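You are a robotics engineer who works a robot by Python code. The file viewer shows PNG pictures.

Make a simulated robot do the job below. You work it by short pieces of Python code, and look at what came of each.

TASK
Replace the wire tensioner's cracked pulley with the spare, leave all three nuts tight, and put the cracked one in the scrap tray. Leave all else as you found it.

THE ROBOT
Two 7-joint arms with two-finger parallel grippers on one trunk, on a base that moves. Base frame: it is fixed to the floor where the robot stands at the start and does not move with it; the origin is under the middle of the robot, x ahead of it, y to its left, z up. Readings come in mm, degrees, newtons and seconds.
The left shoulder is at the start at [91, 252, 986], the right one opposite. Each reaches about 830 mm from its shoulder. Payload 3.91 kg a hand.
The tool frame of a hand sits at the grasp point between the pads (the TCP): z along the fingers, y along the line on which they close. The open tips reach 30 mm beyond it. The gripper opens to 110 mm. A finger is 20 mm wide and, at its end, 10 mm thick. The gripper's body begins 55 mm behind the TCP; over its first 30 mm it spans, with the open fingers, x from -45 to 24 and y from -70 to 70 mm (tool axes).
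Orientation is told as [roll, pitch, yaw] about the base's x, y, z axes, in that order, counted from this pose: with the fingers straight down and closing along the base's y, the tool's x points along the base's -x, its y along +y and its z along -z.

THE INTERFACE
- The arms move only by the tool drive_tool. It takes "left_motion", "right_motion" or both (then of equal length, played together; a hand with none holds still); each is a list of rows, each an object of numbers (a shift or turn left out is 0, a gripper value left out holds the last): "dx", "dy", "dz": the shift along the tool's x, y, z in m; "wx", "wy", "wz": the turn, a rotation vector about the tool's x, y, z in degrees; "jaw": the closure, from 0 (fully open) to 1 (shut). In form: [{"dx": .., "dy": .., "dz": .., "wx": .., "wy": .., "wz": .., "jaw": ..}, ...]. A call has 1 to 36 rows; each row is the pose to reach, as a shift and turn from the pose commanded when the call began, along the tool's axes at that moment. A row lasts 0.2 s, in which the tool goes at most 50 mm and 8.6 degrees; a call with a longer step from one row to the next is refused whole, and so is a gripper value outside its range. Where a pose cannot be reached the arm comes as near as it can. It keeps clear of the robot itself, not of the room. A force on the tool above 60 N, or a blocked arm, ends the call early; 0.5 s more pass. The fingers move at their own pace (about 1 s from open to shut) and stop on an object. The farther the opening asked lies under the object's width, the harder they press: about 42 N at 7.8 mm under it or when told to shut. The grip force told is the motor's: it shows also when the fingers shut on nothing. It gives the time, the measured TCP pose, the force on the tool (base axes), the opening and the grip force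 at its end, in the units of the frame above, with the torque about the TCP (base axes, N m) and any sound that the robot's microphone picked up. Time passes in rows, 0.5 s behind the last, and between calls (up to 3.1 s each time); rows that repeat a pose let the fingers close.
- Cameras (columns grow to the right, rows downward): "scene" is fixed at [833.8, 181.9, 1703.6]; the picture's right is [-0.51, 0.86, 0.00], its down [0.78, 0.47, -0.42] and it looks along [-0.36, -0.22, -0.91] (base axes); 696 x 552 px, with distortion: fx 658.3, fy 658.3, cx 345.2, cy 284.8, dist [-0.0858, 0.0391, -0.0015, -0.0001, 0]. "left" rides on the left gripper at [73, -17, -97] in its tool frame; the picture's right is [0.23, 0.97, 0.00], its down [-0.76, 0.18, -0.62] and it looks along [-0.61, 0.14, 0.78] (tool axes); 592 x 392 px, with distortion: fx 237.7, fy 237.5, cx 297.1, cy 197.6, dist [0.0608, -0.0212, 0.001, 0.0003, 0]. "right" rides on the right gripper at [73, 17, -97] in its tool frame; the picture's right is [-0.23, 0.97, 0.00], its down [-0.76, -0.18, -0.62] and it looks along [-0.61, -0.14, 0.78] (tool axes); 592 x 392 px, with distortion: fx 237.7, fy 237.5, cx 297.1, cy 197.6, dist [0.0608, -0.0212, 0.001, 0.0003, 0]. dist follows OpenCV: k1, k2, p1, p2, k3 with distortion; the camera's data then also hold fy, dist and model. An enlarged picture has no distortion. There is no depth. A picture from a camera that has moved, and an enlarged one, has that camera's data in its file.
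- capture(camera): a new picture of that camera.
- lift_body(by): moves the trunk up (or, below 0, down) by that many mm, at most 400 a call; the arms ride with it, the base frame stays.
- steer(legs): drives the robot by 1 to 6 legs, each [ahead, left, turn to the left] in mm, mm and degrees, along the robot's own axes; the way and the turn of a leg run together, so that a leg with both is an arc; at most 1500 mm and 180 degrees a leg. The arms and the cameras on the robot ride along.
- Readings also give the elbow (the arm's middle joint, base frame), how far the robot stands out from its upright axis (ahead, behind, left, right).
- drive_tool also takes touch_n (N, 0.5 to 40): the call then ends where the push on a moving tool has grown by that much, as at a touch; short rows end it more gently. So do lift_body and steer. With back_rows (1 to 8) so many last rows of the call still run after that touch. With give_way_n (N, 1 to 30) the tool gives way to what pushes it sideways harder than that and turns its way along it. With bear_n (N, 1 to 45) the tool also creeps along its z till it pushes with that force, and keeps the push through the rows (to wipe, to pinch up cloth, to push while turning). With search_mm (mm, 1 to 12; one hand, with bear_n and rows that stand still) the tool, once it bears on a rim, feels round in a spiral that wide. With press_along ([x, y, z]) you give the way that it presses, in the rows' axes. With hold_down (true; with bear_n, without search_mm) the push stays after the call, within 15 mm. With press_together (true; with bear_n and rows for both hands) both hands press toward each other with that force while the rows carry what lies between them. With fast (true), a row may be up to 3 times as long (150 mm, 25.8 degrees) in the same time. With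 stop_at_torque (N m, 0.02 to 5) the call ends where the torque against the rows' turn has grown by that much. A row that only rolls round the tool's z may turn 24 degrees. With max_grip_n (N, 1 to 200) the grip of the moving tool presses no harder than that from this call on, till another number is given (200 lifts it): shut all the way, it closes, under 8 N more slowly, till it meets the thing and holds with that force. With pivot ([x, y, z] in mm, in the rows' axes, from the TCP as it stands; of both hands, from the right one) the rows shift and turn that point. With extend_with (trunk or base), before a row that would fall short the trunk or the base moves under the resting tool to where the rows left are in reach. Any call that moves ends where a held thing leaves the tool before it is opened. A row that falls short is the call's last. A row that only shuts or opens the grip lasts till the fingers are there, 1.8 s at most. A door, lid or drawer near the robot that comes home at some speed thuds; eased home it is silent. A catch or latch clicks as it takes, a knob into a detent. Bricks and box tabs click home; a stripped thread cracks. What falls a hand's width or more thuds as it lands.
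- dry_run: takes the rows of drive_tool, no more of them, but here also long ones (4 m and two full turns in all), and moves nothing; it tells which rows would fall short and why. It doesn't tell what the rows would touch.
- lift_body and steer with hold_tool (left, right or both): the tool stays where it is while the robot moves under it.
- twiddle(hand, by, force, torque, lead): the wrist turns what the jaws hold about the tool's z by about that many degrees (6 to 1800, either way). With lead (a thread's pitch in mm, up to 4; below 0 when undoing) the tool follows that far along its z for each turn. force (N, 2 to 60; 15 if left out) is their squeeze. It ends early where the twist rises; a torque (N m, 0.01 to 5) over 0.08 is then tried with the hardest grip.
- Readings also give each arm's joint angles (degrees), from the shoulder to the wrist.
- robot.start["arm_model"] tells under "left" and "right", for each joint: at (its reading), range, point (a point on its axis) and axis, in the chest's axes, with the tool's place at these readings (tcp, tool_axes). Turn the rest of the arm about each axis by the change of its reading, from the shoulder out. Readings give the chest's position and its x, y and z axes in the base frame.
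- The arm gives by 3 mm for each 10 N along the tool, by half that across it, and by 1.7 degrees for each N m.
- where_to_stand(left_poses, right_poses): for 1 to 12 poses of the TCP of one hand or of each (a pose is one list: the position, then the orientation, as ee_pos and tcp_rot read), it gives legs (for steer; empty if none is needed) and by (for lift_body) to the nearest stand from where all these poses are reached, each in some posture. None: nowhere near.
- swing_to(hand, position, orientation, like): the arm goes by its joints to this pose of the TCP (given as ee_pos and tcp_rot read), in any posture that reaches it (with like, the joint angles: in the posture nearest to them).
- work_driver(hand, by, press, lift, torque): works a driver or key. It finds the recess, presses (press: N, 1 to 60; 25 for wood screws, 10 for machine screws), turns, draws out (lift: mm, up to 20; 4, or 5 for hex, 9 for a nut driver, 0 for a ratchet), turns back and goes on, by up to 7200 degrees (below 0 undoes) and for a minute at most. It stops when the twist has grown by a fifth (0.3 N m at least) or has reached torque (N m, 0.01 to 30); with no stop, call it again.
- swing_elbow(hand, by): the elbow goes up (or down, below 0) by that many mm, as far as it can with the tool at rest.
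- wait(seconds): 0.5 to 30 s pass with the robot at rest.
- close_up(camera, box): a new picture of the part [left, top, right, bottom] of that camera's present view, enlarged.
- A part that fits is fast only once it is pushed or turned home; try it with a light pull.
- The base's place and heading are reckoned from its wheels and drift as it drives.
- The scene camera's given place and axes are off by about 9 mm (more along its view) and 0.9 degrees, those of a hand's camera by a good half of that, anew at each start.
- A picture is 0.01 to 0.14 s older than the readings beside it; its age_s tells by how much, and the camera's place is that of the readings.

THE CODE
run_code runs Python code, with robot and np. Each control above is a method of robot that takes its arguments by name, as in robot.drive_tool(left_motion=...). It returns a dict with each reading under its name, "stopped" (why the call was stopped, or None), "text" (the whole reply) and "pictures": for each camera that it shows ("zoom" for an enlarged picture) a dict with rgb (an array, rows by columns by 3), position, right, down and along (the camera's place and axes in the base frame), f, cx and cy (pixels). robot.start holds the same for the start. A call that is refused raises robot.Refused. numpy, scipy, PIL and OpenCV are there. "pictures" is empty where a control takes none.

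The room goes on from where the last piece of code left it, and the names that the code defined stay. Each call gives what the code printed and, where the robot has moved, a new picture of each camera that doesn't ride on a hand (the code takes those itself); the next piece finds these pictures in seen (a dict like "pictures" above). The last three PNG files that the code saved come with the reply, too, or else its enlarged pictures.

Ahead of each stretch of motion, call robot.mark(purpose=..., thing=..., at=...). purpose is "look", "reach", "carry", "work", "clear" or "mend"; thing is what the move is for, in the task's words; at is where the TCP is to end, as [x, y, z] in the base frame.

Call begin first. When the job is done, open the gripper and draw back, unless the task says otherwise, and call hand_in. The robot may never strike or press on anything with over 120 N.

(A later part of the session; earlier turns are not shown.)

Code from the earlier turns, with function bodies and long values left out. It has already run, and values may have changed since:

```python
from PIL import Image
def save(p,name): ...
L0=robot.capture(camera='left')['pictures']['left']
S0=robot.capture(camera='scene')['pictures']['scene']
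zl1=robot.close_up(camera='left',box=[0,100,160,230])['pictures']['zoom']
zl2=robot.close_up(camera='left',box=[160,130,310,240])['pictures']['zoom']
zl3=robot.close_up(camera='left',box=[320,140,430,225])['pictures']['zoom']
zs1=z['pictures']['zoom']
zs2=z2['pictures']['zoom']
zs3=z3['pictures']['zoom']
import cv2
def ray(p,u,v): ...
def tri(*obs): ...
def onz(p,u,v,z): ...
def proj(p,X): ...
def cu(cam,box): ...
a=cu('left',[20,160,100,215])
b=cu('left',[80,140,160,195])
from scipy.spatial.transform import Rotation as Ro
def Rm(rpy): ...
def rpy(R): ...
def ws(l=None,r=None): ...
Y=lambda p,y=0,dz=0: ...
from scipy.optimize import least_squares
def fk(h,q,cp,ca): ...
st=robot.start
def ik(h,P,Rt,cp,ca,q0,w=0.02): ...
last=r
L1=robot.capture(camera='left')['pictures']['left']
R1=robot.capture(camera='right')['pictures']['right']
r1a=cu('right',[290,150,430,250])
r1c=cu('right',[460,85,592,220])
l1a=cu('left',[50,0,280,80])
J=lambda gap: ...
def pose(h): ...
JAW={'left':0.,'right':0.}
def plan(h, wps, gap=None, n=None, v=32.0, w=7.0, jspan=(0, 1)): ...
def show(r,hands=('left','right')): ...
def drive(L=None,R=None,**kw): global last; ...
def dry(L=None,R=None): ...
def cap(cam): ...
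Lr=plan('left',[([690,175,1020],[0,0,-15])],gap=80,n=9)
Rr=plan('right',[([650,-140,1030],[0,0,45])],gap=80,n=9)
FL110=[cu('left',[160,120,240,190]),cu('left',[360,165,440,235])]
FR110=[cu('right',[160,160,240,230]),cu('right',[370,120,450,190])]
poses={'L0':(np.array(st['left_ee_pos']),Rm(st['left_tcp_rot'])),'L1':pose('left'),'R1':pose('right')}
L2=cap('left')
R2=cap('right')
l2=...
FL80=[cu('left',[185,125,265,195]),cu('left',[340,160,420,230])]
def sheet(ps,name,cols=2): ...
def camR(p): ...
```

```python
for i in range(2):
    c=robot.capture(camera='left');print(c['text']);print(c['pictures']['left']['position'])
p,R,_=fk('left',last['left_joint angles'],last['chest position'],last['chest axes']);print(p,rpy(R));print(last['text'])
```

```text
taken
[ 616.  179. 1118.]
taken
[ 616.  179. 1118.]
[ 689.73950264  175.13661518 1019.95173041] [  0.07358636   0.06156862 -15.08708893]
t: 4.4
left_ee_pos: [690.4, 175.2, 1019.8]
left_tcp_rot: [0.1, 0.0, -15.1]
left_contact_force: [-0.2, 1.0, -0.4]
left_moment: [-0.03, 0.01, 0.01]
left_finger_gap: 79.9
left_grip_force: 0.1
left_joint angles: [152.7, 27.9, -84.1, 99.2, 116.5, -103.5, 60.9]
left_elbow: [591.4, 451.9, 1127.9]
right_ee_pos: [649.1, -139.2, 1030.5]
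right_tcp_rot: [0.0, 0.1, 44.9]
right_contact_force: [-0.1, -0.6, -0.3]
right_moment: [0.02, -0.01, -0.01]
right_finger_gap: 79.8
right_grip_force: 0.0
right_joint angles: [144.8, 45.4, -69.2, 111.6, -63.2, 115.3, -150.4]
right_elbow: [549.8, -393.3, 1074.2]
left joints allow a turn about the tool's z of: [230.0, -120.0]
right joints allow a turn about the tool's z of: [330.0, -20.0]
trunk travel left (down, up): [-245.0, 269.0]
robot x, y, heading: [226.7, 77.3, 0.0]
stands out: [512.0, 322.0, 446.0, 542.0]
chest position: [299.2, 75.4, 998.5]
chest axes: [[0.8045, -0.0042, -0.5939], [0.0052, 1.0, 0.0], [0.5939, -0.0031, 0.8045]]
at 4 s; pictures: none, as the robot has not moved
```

```python
MOUNT={}
for h,ks,nom in (('left',[('L0',L0),('L1',L1),('L2',L2)],[73,-17,-97]),('right',[('R1',R1),('R2',R2)],[73,17,-97])):
    MOUNT[h]=(np.array(nom,float),Ro.from_matrix([poses[k][1].T@camR(p) for k,p in ks]).mean().as_matrix())
VIEW={}   # name -> hand, stand, tool pos, tool rot
def addview(k,h,pic,tp=None,stand=1):
    t,R=tp if tp is not None else pose(h)
    Rc=camR(pic)@MOUNT[h][1].T; Ra=Ro.from_matrix([R,Rc]).mean().as_matrix()
    tc=pic['position']-Ra@MOUNT[h][0]
    VIEW[k]=(h,stand,(t+tc)/2,Ra)
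addview('L0','left',L0,poses['L0'],0);addview('L1','left',L1,poses['L1']);addview('L2','left',L2,poses['L2'])
addview('R1','right',R1,poses['R1']);addview('R2','right',R2,poses['R2'])
def nrm(p,u,v):
    o,d=ray(p,u,v);d=np.array([d@p['right'],d@p['down'],d@p['along']]);return d[:2]/d[2]
OBS=[];FOBS=[]
def ob(view,p,sig=1.,**pts):
    for k,(u,v) in pts.items(): OBS.append((view,k,nrm(p,u,v),sig*0.0012))
def fob(h,p,gap,side,near,uv): FOBS.append((h,gap,side,near,nrm(p,*uv)))
ob('S',zs1,s1=(241.5,334),s2=(578,317));ob('S',zs1,2,c1=(261,78),c4=(66,397));ob('S',zs2,s3=(167.5,215),hex=(427,258),b2=(577,375));ob('S',zs2,2,c2=(621,172),c3=(461,543));ob('S',zs3,sp=(358.5,479))
ob('L0',a,s1=(227,315));ob('L0',b,s2=(232,301));ob('L0',zl2,1.5,s3=(133,322),hex=(320,280),b2=(470,213));ob('L0',zl2,2.5,c2=(460,98),c3=(427,312));ob('L0',zl1,2.5,c1=(52,50));ob('L0',zl3,1.5,sp=(292,258))
ob('L1',l1a,3,c3=(496,160))
ob('L2',l2['n1'],s1=(254,296));ob('L2',l2['n2'],s2=(225,283));ob('L2',l2['n3'],s3=(288,280));ob('L2',l2['hex'],1.5,hex=(203,316),b2=(479,124));ob('L2',l2['sp'],1.5,sp=(441,209));ob('L2',l2['c1'],2,c1=(152,68));ob('L2',l2['c2'],2,c2=(290,120))
ob('R1',r1a,s1=(286.5,344.5));ob('R1',r1a,2.5,c1=(70,92),c4=(148,311));ob('R1',r1c,2,hex=(498,265),b2=(540,161),c2=(571,41))
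fob('left',FL110[0],110,-1,1,(349,91));fob('left',FL110[0],110,-1,-1,(346,256));fob('left',FL110[1],110,1,1,(278,66));fob('left',FL110[1],110,1,-1,(200,199))
fob('left',FL80[0],80,-1,1,(365,96));fob('left',FL80[1],80,1,1,(261,67));fob('left',FL80[1],80,1,-1,(191,203))
PT={'s1':[759,-9,922],'s2':[703,73,922],'s3':[745,165,922],'hex':[721,233,912],'b2':[717,291,855],'c1':[677,-69,860],'c2':[658,276,858],'c3':[775,280,859],'c4':[790,-60,859],'sp':[680,415,870]}
rv=lambda x: Ro.from_rotvec(x,degrees=True).as_matrix()
def BA(verbose=True):
    global SOL
    names=sorted({o[1] for o in OBS});vs=list(VIEW)
    def unpack(x):
        d={'left':x[0:6],'right':x[6:12],'S':x[12:18],'base':x[18:21],'fing':x[21:24]};i=24
        for v in vs: d[v]=x[i:i+6];i+=6
        for n in names: d['p_'+n]=x[i:i+3];i+=3
        return d
    def tool(d,v):
        h,stand,t,R=VIEW[v];t=t+d[v][:3];R=rv(d[v][3:])@R
        if stand==0:
            B=rv([0,0,d['base'][2]]);t=B@t+[d['base'][0],d['base'][1],0];R=B@R
        return t,R
    def mount(d,h): return MOUNT[h][0]+d[h][:3],MOUNT[h][1]@rv(d[h][3:])
    def cam(d,v):
        if v=='S': return S0['position']+d['S'][:3],camR(S0)@rv(d['S'][3:])
        t,R=tool(d,v);mt,mR=mount(d,VIEW[v][0]);return t+R@mt,R@mR
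    def f(x):
        d=unpack(x);res=[];C={v:cam(d,v) for v in vs+['S']}
        for v,n,uv,s in OBS:
            q=C[v][1].T@(d['p_'+n]-C[v][0]);res+=list((q[:2]/q[2]-uv)/s)
        for h,gap,side,near,uv in FOBS:
            mt,mR=mount(d,h);X=np.array([near*(10+d['fing'][0]),side*(gap/2+d['fing'][1]),30+d['fing'][2]])
            q=mR.T@(X-mt);res+=list((q[:2]/q[2]-uv)/0.002)
        for h in('left','right'): res+=list(d[h][:3]/3.5)+list(d[h][3:]/0.4)
        res+=list(d['S'][:3]/9)+list(d['S'][3:]/0.7)+list(d['base']/[4,4,0.4])+list(d['fing']/[1,1,0.7])
        for v in vs: res+=list(d[v][:3]/0.45)+list(d[v][3:]/0.06)
        return np.array(res)
    x0=np.r_[np.zeros(24+6*len(vs)),np.concatenate([PT[n] for n in names])]
    s=least_squares(f,x0,loss='soft_l1',f_scale=2.)
    d=unpack(s.x);sd=unpack(np.sqrt(np.diag(np.linalg.pinv(s.jac.T@s.jac))))
    for n in names: PT[n]=d['p_'+n].copy()
    SOL=dict(d=d,tool=lambda v:tool(d,v),cam=lambda v:cam(d,v),mount=lambda h:mount(d,h))
    if verbose:
        for k in ['left','right','S','base','fing']+['p_'+n for n in names]: print(k,d[k].round(2),'+-',sd[k].round(2))
        r=s.fun[:2*len(OBS)+2*len(FOBS)].reshape(-1,2);print('cost',s.cost)
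        for o,e in zip(OBS+FOBS,r):
            if np.abs(e).max()>2: print('  big',o[:2],e.round(1))
BA()
```

```text
left [ 1.09 -4.84  3.31  0.3   0.07 -0.5 ] +- [0.97 0.79 1.48 0.3  0.25 0.12]
right [ 0.74  1.37  0.75  0.01 -0.05 -0.25] +- [2.18 2.33 2.07 0.32 0.3  0.21]
S [13.35  7.02 13.64 -0.92  0.13 -0.22] +- [7.8  5.8  5.   0.53 0.42 0.27]
base [ 1.11  0.79 -0.08] +- [1.36 2.   0.15]
fing [-0.38  0.75 -0.08] +- [0.16 0.53 0.69]
p_b2 [710.11 284.9  858.32] +- [1.64 1.11 2.91]
p_c1 [673.45 -67.04 864.75] +- [1.71 2.37 3.25]
p_c2 [653.07 269.24 862.22] +- [1.32 1.07 2.96]
p_c3 [770.03 276.8  863.31] +- [1.71 1.08 3.01]
p_c4 [790.5  -58.8  865.04] +- [2.96 2.43 3.95]
p_hex [714.53 228.22 915.13] +- [1.5  0.71 2.42]
p_s1 [753.38  -8.24 926.88] +- [1.84 1.72 2.44]
p_s2 [698.45  72.96 926.79] +- [1.47 1.18 2.51]
p_s3 [742.82 160.33 926.74] +- [1.71 0.64 2.42]
p_sp [677.93 419.76 874.34] +- [1.53 2.12 3.09]
cost 9.185056819080906
at 4 s; pictures: none, as the robot has not moved
```

```python
robot.mark(purpose='reach',thing="nut of the cracked pulley",at=[698.5,73,978])
Lr=plan('left',[([698.5,73,978],[0,0,-45])],gap=40,n=7)
drive(Lr)
L3=cap('left');save(L3,'a.png');addview('L3','left',L3)
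def zoom_at(cam,pic,X,hw=45):
    u,v=proj(pic,X);W,H=pic['rgb'].shape[1],pic['rgb'].shape[0];hh=hw*H/W
    u=np.clip(u,hw,W-hw);v=np.clip(v,hh,H-hh)
    return cu(cam,[int(round(u-hw)),int(round(v-hh)),int(round(u+hw)),int(round(v+hh))])
def seenpt(h,X,pic):
    # where the given camera data would show the true point X (mount error applied)
    mt,mR=SOL['mount'](h);R=camR(pic)@MOUNT[h][1].T;t=pic['position']-R@MOUNT[h][0]
    q=(R@mR).T@(np.array(X)-(t+R@mt));return pic['position']+camR(pic)@q
l3={k:zoom_at('left',L3,seenpt('left',PT[k],L3)) for k in ['s1','s2','s3','hex','c1','c4']}
sheet([l3[k] for k in ['s1','s2','s3','hex']],'b.png')
FL40=[cu('left',[215,125,305,195]),cu('left',[295,145,385,215])]
sheet([l3['c1'],l3['c4']]+FL40,'c.png')
```

```text
t 6.3 stopped None
left {'ee_pos': [698.8, 72.1, 976.0], 'tcp_rot': [0.0, 0.3, -44.8], 'contact_force': [0.6, -0.1, -1.1], 'moment': [0.0, 0.02, 0.02], 'finger_gap': 40.0, 'grip_force': 0.0, 'joint angles': [146.7, 11.9, -83.5, 90.4, 110.2, -100.3, 36.8]}
   ["left joints allow a turn about the tool's z of: [210.0, -140.0]"]
b.png tile 592 393
c.png tile 592 393
at 6 s; pictures: scene, a.png, b.png, c.png
```

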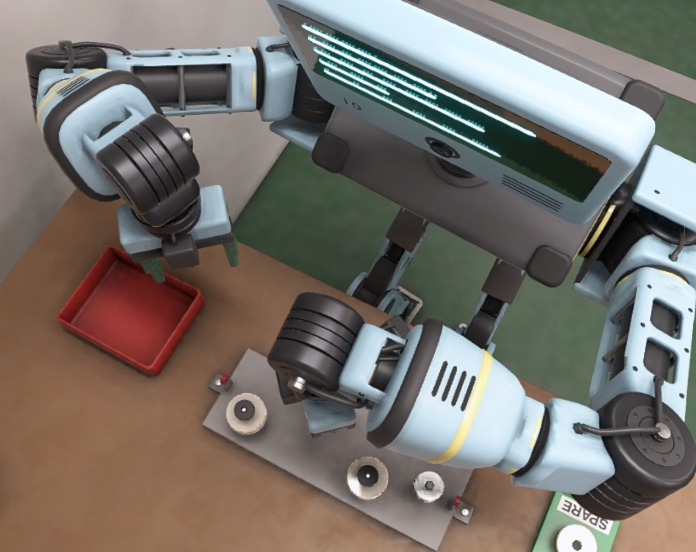

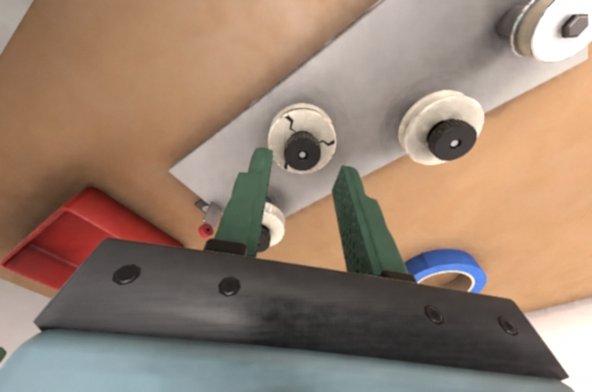

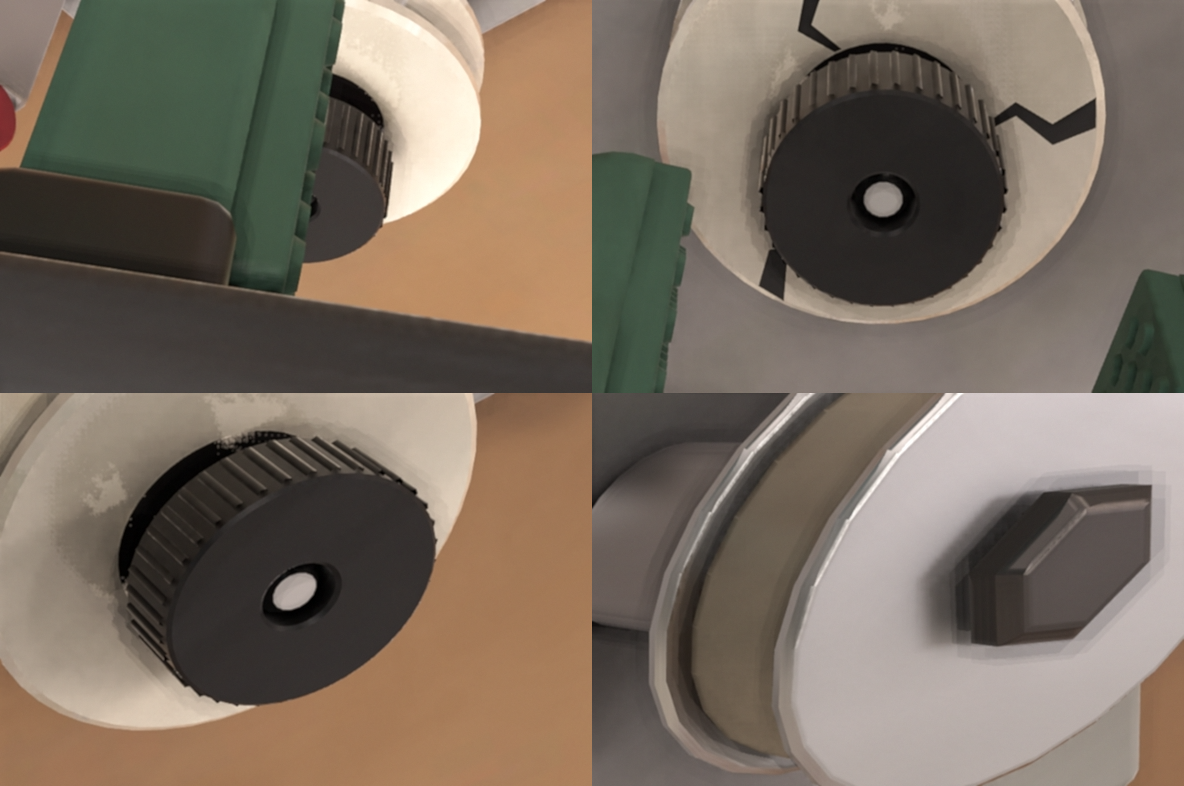

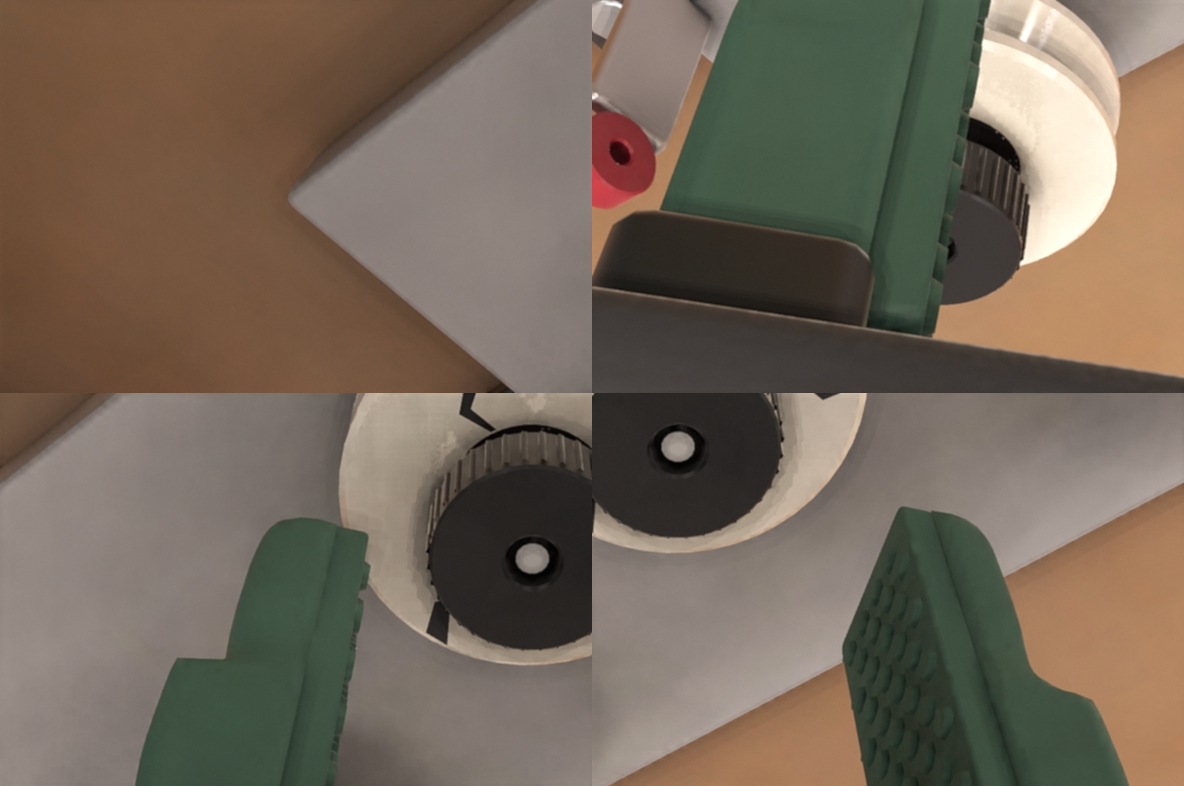

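```python
ob('L3',l3['s2'],s2=(291,199));ob('L3',l3['s3'],s3=(294.5,198));ob('L3',l3['hex'],3,hex=(495,174));ob('L3',l3['c1'],2,c1=(288,201))
fob('left',FL40[0],40,-1,1,(367,140));fob('left',FL40[1],40,1,1,(310,114));fob('left',FL40[1],40,1,-1,(251,263))
BA()
t,R=SOL['tool']('L3');print('tool',t,rpy(R),'stud in tool',R.T@(PT['s2']-t))
def tp(view,p):
    c,R=SOL['cam'](view);q=dict(p);q['position']=c;q['right'],q['down'],q['along']=R.T;return q
def circ(view,p,C,r,z,img,col=(0,255,0)):
    q=tp(view,p)
    for a_ in np.linspace(0,2*np.pi,72,endpoint=False):
        u,v=proj(q,[C[0]+r*np.cos(a_),C[1]+r*np.sin(a_),z]);cv2.circle(img,(int(round(u)),int(round(v))),1,col,-1)
def fitcirc(obs,C,r0,z0,freexy=False):
    def f(x):
        c=np.array(C[:2])+(x[2:4] if freexy else 0)
        return [np.linalg.norm(onz(tp(v,p),u,w,x[1])[:2]-c)-x[0] for v,p,pts in obs for u,w in pts]
    s=least_squares(f,[r0,z0]+([0,0] if freexy else []));return s.x.round(2),np.abs(s.fun).max().round(2)
print('nut2 top',fitcirc([('L3',l3['s2'],[(291,90),(172,198),(411,198),(291,305)]),('L2',l2['n2'],[(200,193),(128,255),(250,371),(326,300)])],PT['s2'],12,928))
print('pul2 top',fitcirc([('L3',l3['s2'],[(65,125),(511,125),(291,323)]),('L2',l2['n2'],[(77,165),(220,46),(458,255)])],PT['s2'],24,914))
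print('nut2 knurl bottom',fitcirc([('L3',l3['s2'],[(291,52),(185,110),(398,110)]),('L2',l2['n2'],[(240,163),(349,265)])],PT['s2'],12,918))
```

```text
left [ 1.45 -4.89  2.5   0.39  0.05 -0.48] +- [0.65 0.58 1.01 0.22 0.2  0.11]
right [ 1.98  1.14 -0.07  0.01 -0.03 -0.2 ] +- [2.09 2.08 1.88 0.31 0.29 0.2 ]
S [14.43  7.23 13.9  -0.79  0.15 -0.29] +- [7.58 5.75 4.18 0.52 0.42 0.25]
base [ 1.12  1.15 -0.1 ] +- [1.17 1.96 0.15]
fing [-0.24  1.07 -0.03] +- [0.14 0.26 0.68]
p_b2 [708.95 284.67 859.5 ] +- [1.18 0.96 2.24]
p_c1 [672.66 -67.31 865.25] +- [1.08 1.87 2.53]
p_c2 [651.99 269.04 863.49] +- [0.94 0.98 2.33]
p_c3 [769.13 276.6  863.87] +- [1.36 0.96 2.62]
p_c4 [789.77 -58.93 865.45] +- [2.51 1.98 3.43]
p_hex [713.32 228.17 916.57] +- [0.99 0.64 1.73]
p_s1 [752.55  -8.36 927.38] +- [1.29 1.27 1.84]
p_s2 [697.74  72.72 927.12] +- [0.93 0.7  1.85]
p_s3 [742.54 160.01 926.08] +- [1.08 0.45 1.64]
p_sp [676.92 419.35 875.36] +- [1.19 1.82 2.49]
cost 15.881087964607882
  big ('left', 40) [ 0.1 -2.7]
tool [699.34968281  72.72554327 976.92273813] [-4.35613447e-02  2.46529018e-01 -4.48778747e+01] stud in tool [ 0.9177888  -1.10321956 49.81189746]
nut2 top (array([ 12.28, 927.44]), np.float64(0.53))
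pul2 top (array([ 24.96, 910.91]), np.float64(0.42))
nut2 knurl bottom (array([ 12.59, 918.38]), np.float64(0.45))
at 6 s; pictures: none, as the robot has not moved
```

```python
def rel(h,d=(0,0,0),w=(0,0,0),n=5,gap=None,ease=True):
    rows=[]
    for k in range(1,n+1):
        u=k/n;e=0.45*u+0.55*(3*u*u-2*u**3) if ease else u
        row=dict(dx=d[0]*e/1000,dy=d[1]*e/1000,dz=d[2]*e/1000,wx=w[0]*e,wy=w[1]*e,wz=w[2]*e)
        if gap is not None: row['jaw']=JAW[h]+(J(gap)-JAW[h])*u
        rows.append({a:float(b) for a,b in row.items()})
    return rows
def then_grip(rows,gap,n=2):
    return rows+[dict(rows[-1],jaw=J(gap)) for _ in range(n)]
robot.mark(purpose='reach',thing="nut of the cracked pulley",at=[697.7,72.7,946])
drive(then_grip(rel('left',(0.9,-1.1,30.5),n=5,gap=35),21.5,3))
L4=cap('left');addview('L4','left',L4)
l4={k:zoom_at('left',L4,seenpt('left',PT[k],L4),50) for k in ['s2','s3']}
sheet([L4,l4['s2'],l4['s3']],'a.png')
```

```text
t 8.6 stopped None
left {'ee_pos': [698.1, 72.5, 947.2], 'tcp_rot': [-0.3, -0.1, -44.8], 'contact_force': [-1.1, -1.6, -0.1], 'moment': [-0.1, 0.02, 0.04], 'finger_gap': 23.9, 'grip_force': 11.6, 'joint angles': [143.9, 13.0, -85.3, 93.8, 107.8, -97.0, 38.1]}
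   ["left joints allow a turn about the tool's z of: [210.0, -140.0]"]
a.png tile 592 393
at 9 s; pictures: scene, a.png
```

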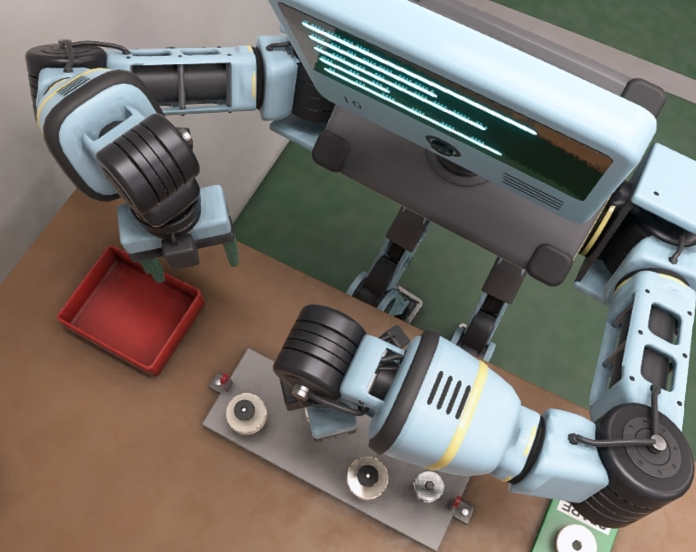

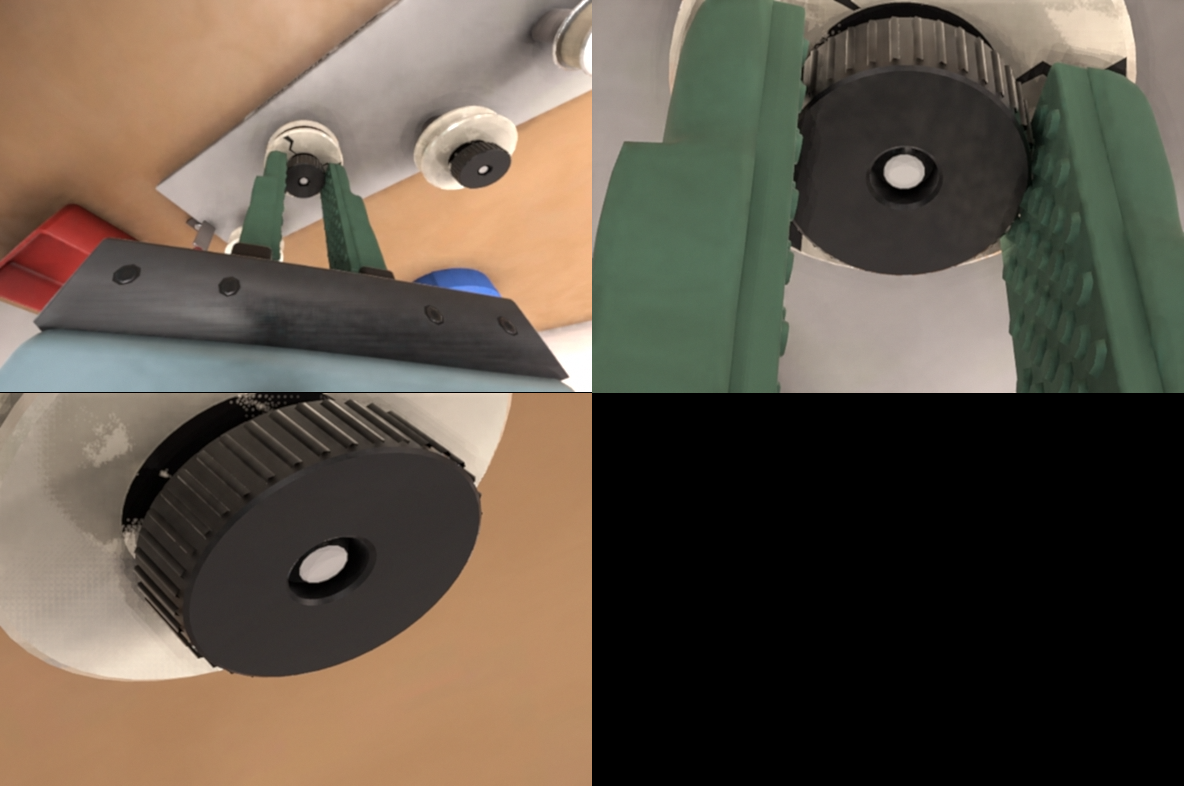

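```python
ob('L4',l4['s2'],s2=(312,171));ob('L4',l4['s3'],s3=(323.5,171))
BA(False)
t,R=SOL['tool']('L4');print('stud',PT['s2'],'tool',t,rpy(R),'stud in tool',R.T@(PT['s2']-t))
robot.mark(purpose='work',thing="nut of the cracked pulley",at=[698,72.5,949])
last=robot.twiddle(hand='left',by=-720,force=20,torque=1.0,lead=-1.0)
show(last,['left'])
L5=cap('left');addview('L5','left',L5)
l5={k:zoom_at('left',L5,seenpt('left',PT[k],L5),50) for k in ['s2','s3']}
sheet([L5,l5['s2'],l5['s3']],'a.png')
```

```text
stud [697.51816651  73.02375168 926.91032159] tool [697.74429879  73.52825373 946.90656559] [ -0.24724302  -0.11907401 -44.84347034] stud in tool [-0.15386773 -0.43087831 19.99865248]
t 65.6 stopped None
left {'ee_pos': [697.3, 71.6, 949.5], 'tcp_rot': [0.0, -0.2, -44.7], 'contact_force': [-1.3, 0.2, -0.3], 'moment': [0.0, 0.0, 0.0], 'finger_gap': 37.5, 'grip_force': 0.0, 'joint angles': [127.5, 8.4, -65.3, 93.4, 92.7, -114.7, 41.4]}
   ['fingers rolled: -720.0', 'strokes: 6']
a.png tile 592 393
at 66 s; pictures: scene, a.png
```

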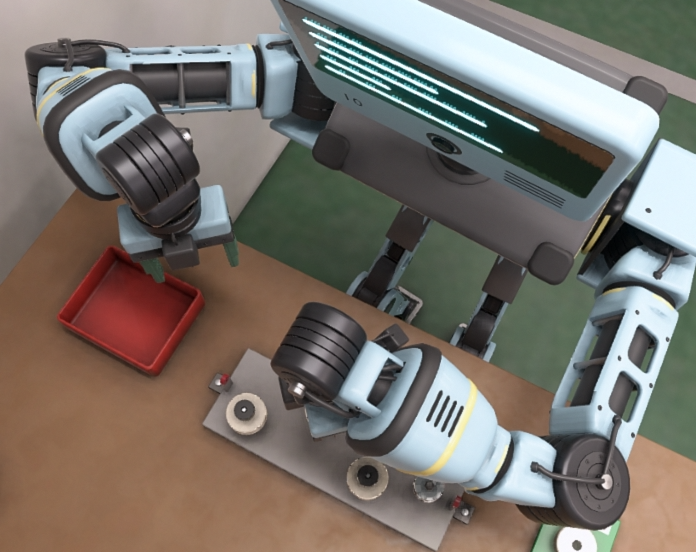

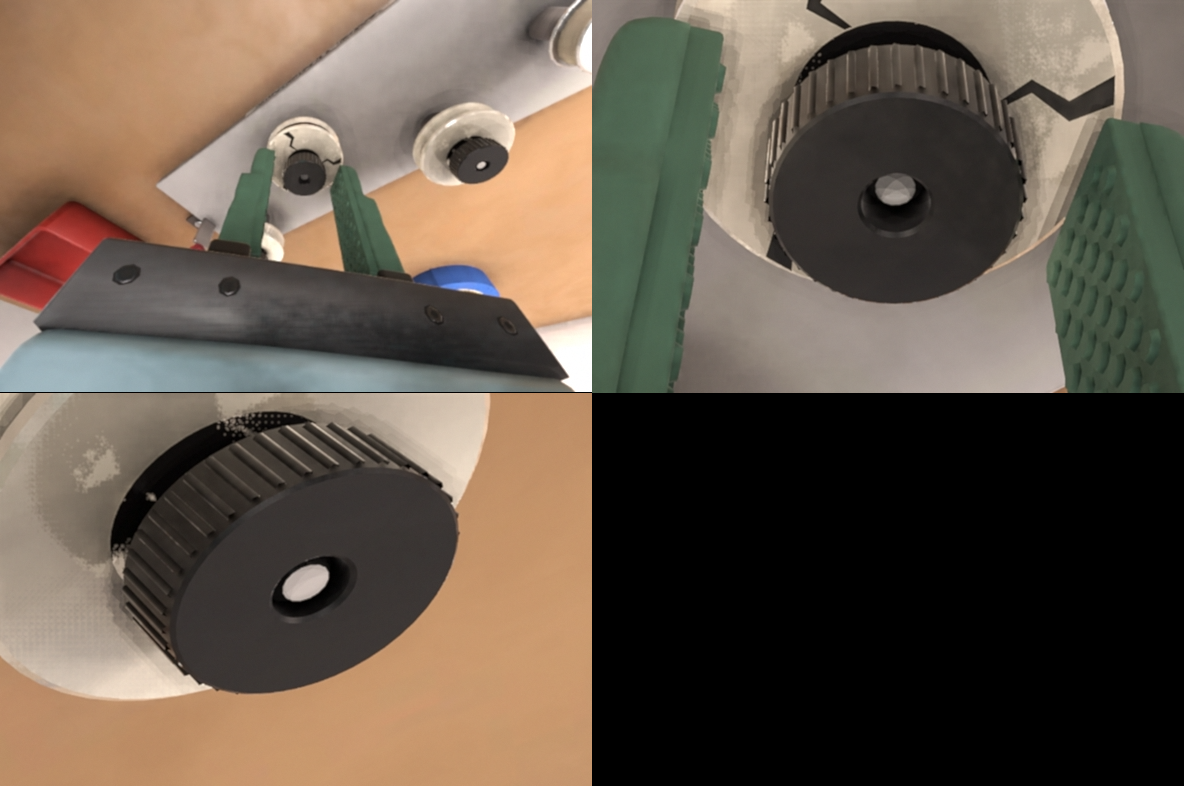

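```python
ob('L5',l5['s2'],1.5,s2=(303,189));ob('L5',l5['s3'],s3=(306,189))
BA(False)
def nutz(view,p,uv,C):
    o,d=ray(tp(view,p),*uv);k=((np.array(C[:2])-o[:2])@d[:2])/(d[:2]@d[:2]);return (o+k*d).round(2)
print(nutz('L4',l4['s2'],(312,175),PT['s2']),nutz('L5',l5['s2'],(303,203),PT['s2']))
print(nutz('L4',l4['s2'],(312,274),PT['s2']+[8.8,-8.8,0]),nutz('L5',l5['s2'],(303,302),PT['s2']+[8.8,-8.8,0]))
robot.mark(purpose='work',thing="nut of the cracked pulley",at=[698,72.5,954])
last=robot.twiddle(hand='left',by=-1800,force=20,torque=1.0,lead=-1.0)
show(last,['left'])
L6=cap('left');addview('L6','left',L6)
l6={k:zoom_at('left',L6,seenpt('left',PT[k],L6),50) for k in ['s2','s3']}
sheet([L6,l6['s2'],l6['s3']],'a.png')
```

```text
[697.43  72.89 927.25] [697.36  72.76 929.21]
[707.77  66.83 927.63] [707.68  66.76 929.54]
t 123.0 stopped it has come off its thread and is still held
left {'ee_pos': [699.3, 71.7, 957.8], 'tcp_rot': [0.3, -0.6, 65.8], 'contact_force': [0.0, -0.3, 0.0], 'moment': [-0.01, 0.02, -0.02], 'finger_gap': 23.5, 'grip_force': 20.4, 'joint angles': [132.4, 9.2, -69.4, 92.1, 97.1, -111.8, 151.2]}
   ['fingers rolled: -830.0', 'strokes: 6', 'stopped: it has come off its thread and is still held']
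a.png tile 592 393
at 123 s; pictures: scene, a.png
```

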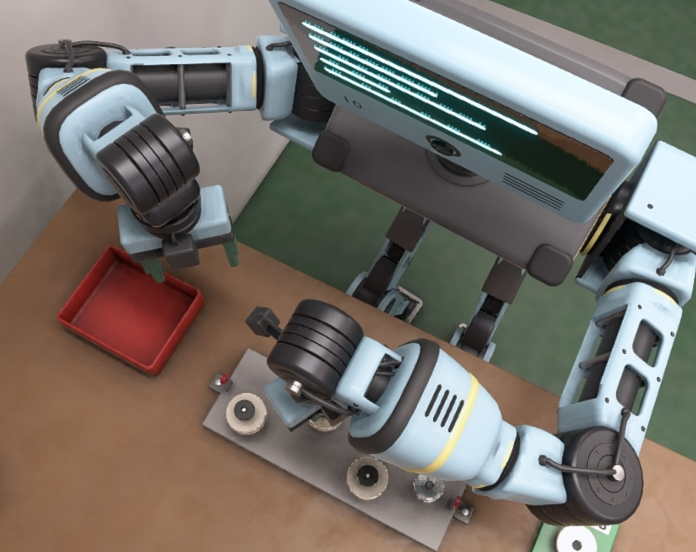

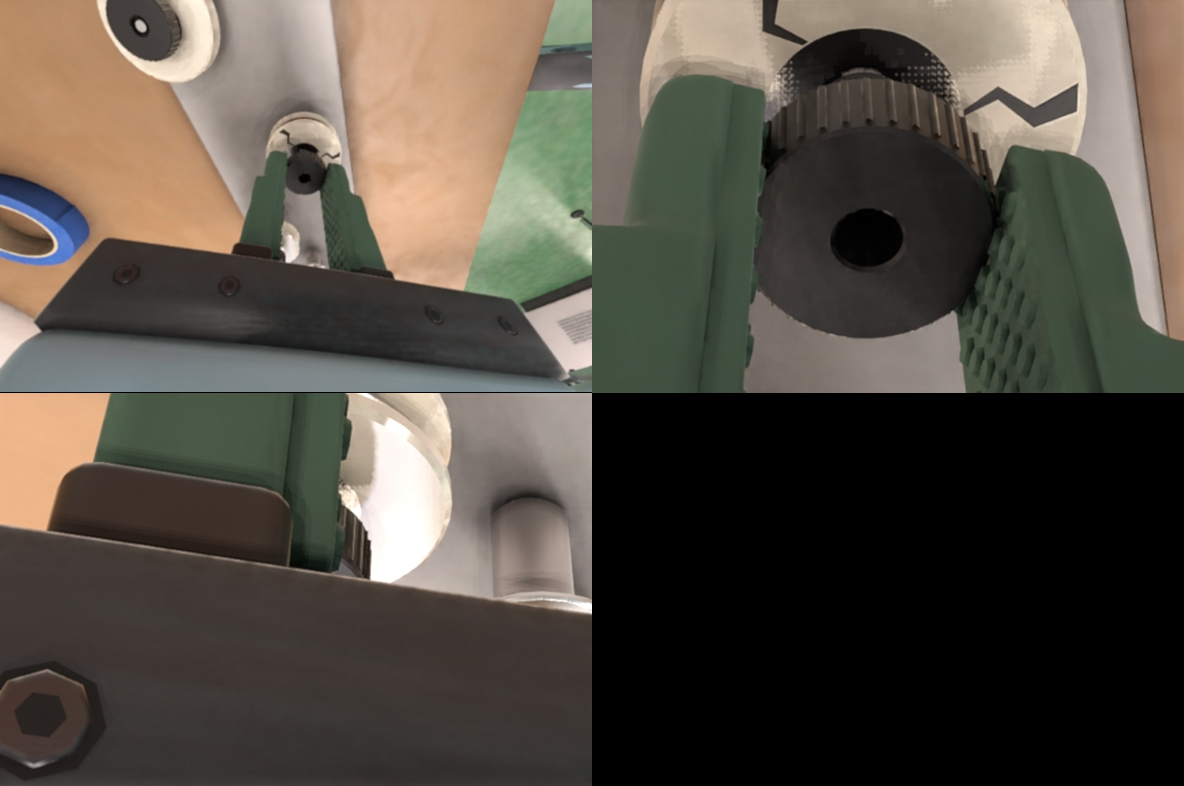

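```python
l6['s1']=zoom_at('left',L6,seenpt('left',PT['s1'],L6),50)
JAW['left']=J(23.5-3.8)
robot.mark(purpose='carry',thing="nut of the cracked pulley",at=[683,155,898])
p,_=pose('left')
Lr=plan('left',[([p[0],p[1],972],[0,0,65.8]),([696,90,985],[0,0,55]),([685,145,970],[0,0,15]),([683,155,940],[0,0,0]),([683,155,914],[0,0,0])],v=25,w=7)
print(len(Lr));dry(Lr)
drive(Lr)
L7=cap('left');addview('L7','left',L7)
l7={'nut':cu('left',[255,130,355,200])}
sheet([L7,l7['nut'],l6['s1']],'a.png')
```

```text
16
every row is in reach
t 126.6 stopped None
left {'ee_pos': [683.1, 156.9, 912.2], 'tcp_rot': [0.1, -0.1, -0.1], 'contact_force': [0.7, 0.0, -1.0], 'moment': [0.01, 0.0, -0.02], 'finger_gap': 23.1, 'grip_force': 40.3, 'joint angles': [138.6, 27.6, -83.9, 109.1, 104.1, -97.5, 83.3]}
   ["left joints allow a turn about the tool's z of: [250.0, -90.0]"]
a.png tile 592 393
at 127 s; pictures: scene, a.png
```

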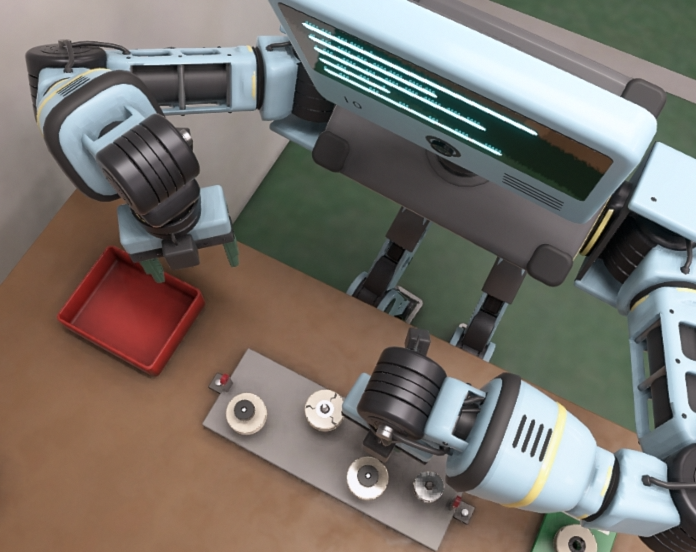

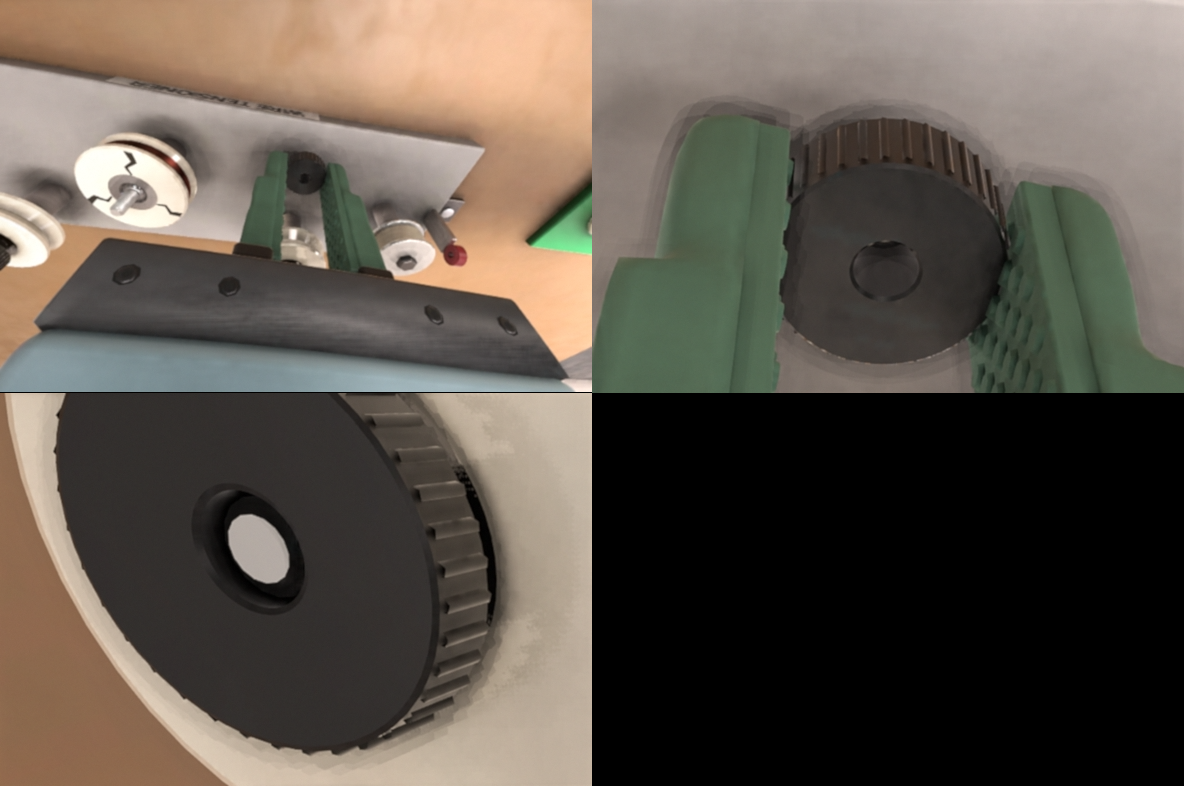

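```python
l7['s2']=cu('left',[65,125,205,235]);l7['s2b']=cu('left',[90,170,170,225]);l7['hex']=cu('left',[370,200,470,280]);l7['c2']=cu('left',[430,125,510,180])
sheet([l7[k] for k in ['s2','s2b','hex','c2']],'a.png')
robot.mark(purpose='carry',thing="nut of the cracked pulley",at=[683,156,897])
drive(rel('left',(0,0,24),n=8,ease=False),touch_n=3)
L8=cap('left');addview('L8','left',L8)
l8={'nut':cu('left',[255,130,355,200]),'s2':cu('left',[50,130,200,250])}
sheet([L8,l8['nut'],l8['s2']],'b.png')
```

```text
a.png tile 592 393
t 128.4 stopped stopped in row 7 (left hand): the force on the tool changed by as much as was asked; the commanded pose now lies on the row's line, as far along as the tool got
left {'ee_pos': [681.2, 154.5, 899.5], 'tcp_rot': [0.0, -0.2, 0.0], 'contact_force': [0.3, -0.8, -0.1], 'moment': [0.01, -0.01, -0.01], 'finger_gap': 23.1, 'grip_force': 40.3, 'joint angles': [137.6, 27.8, -85.1, 110.0, 102.8, -96.0, 83.6]}
   ["left joints allow a turn about the tool's z of: [250.0, -90.0]", "stopped in row 7 (left hand): the force on the tool changed by as much as was asked; the commanded pose now lies on the row's line, as far along as the tool got"]
b.png tile 592 393
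at 128 s; pictures: scene, a.png, b.png
```

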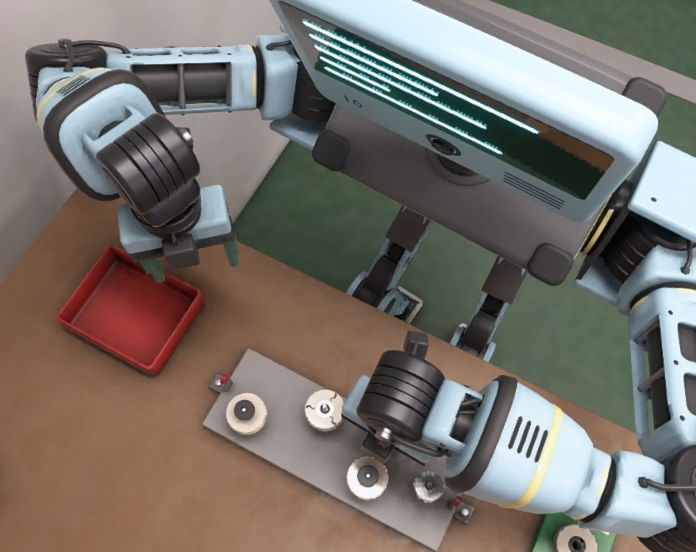

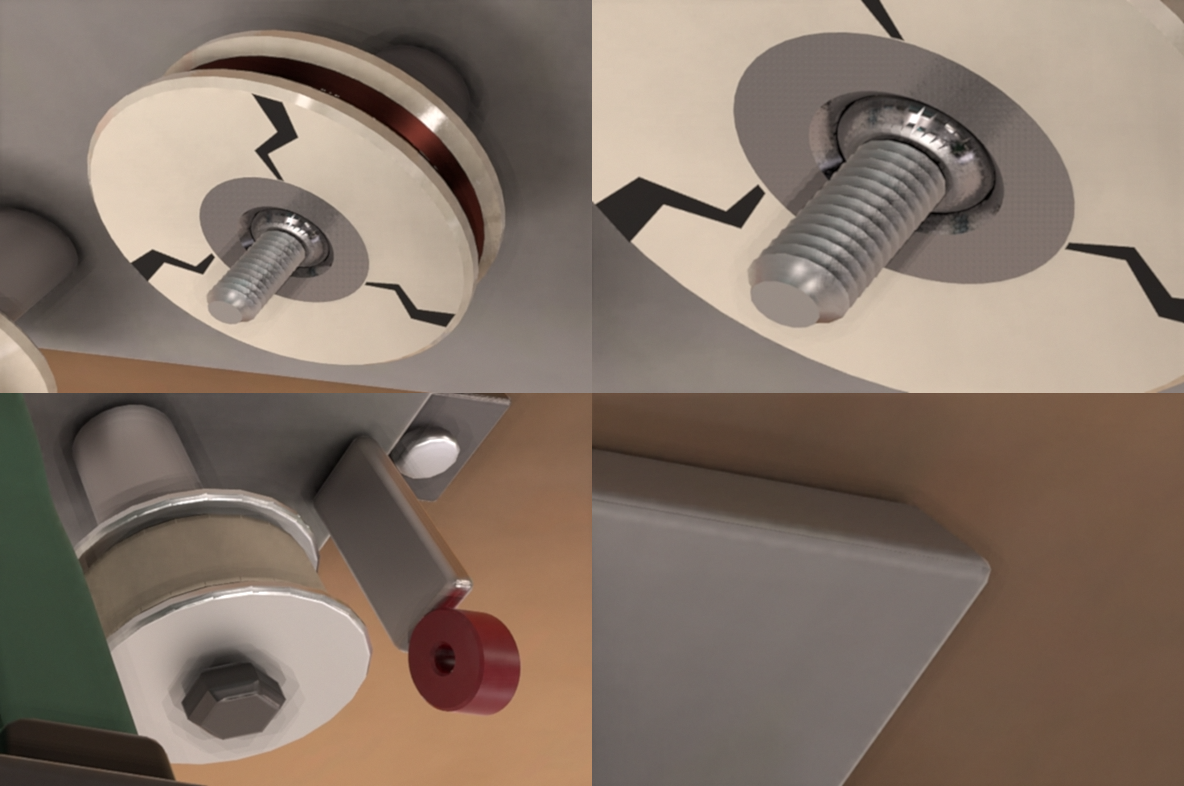

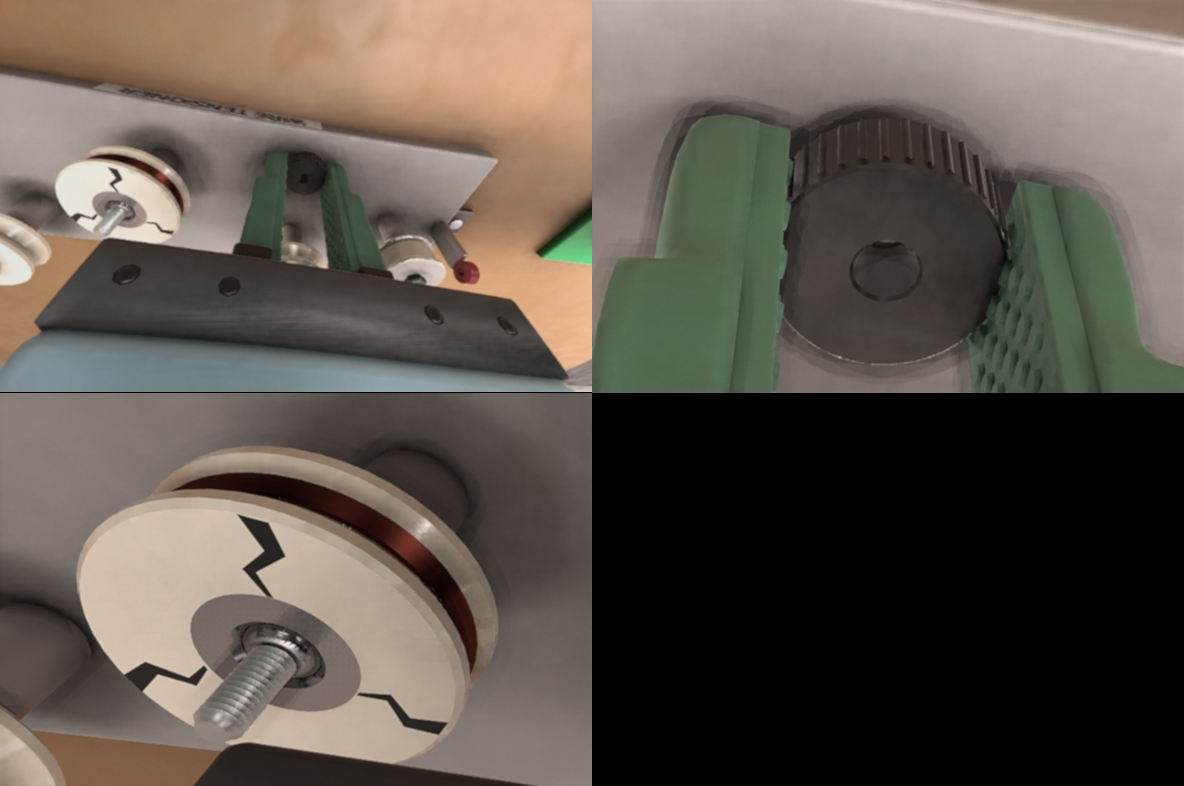

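```python
ob('L6',l6['s1'],1.5,s1=(259,155))
ob('L7',l7['s2b'],s2=(193,304));ob('L7',l7['hex'],2,hex=(232,326),b2=(432,63));ob('L7',l7['c2'],3,c2=(400,180))
ob('L8',l8['s2'],1.5,s2=(214,334))
BA(False)
r2={'c':cu('right',[285,140,385,250]),'tray':cu('right',[70,0,300,190]),'s1':cu('right',[300,200,380,255])}
FR80=[cu('right',[190,155,270,225]),cu('right',[345,125,425,195])]
sheet(FR110+FR80,'a.png');sheet([r2['c'],r2['tray'],r2['s1']],'b.png')
```

```text
a.png tile 592 393
b.png tile 592 393
at 128 s; pictures: a.png, b.png
```

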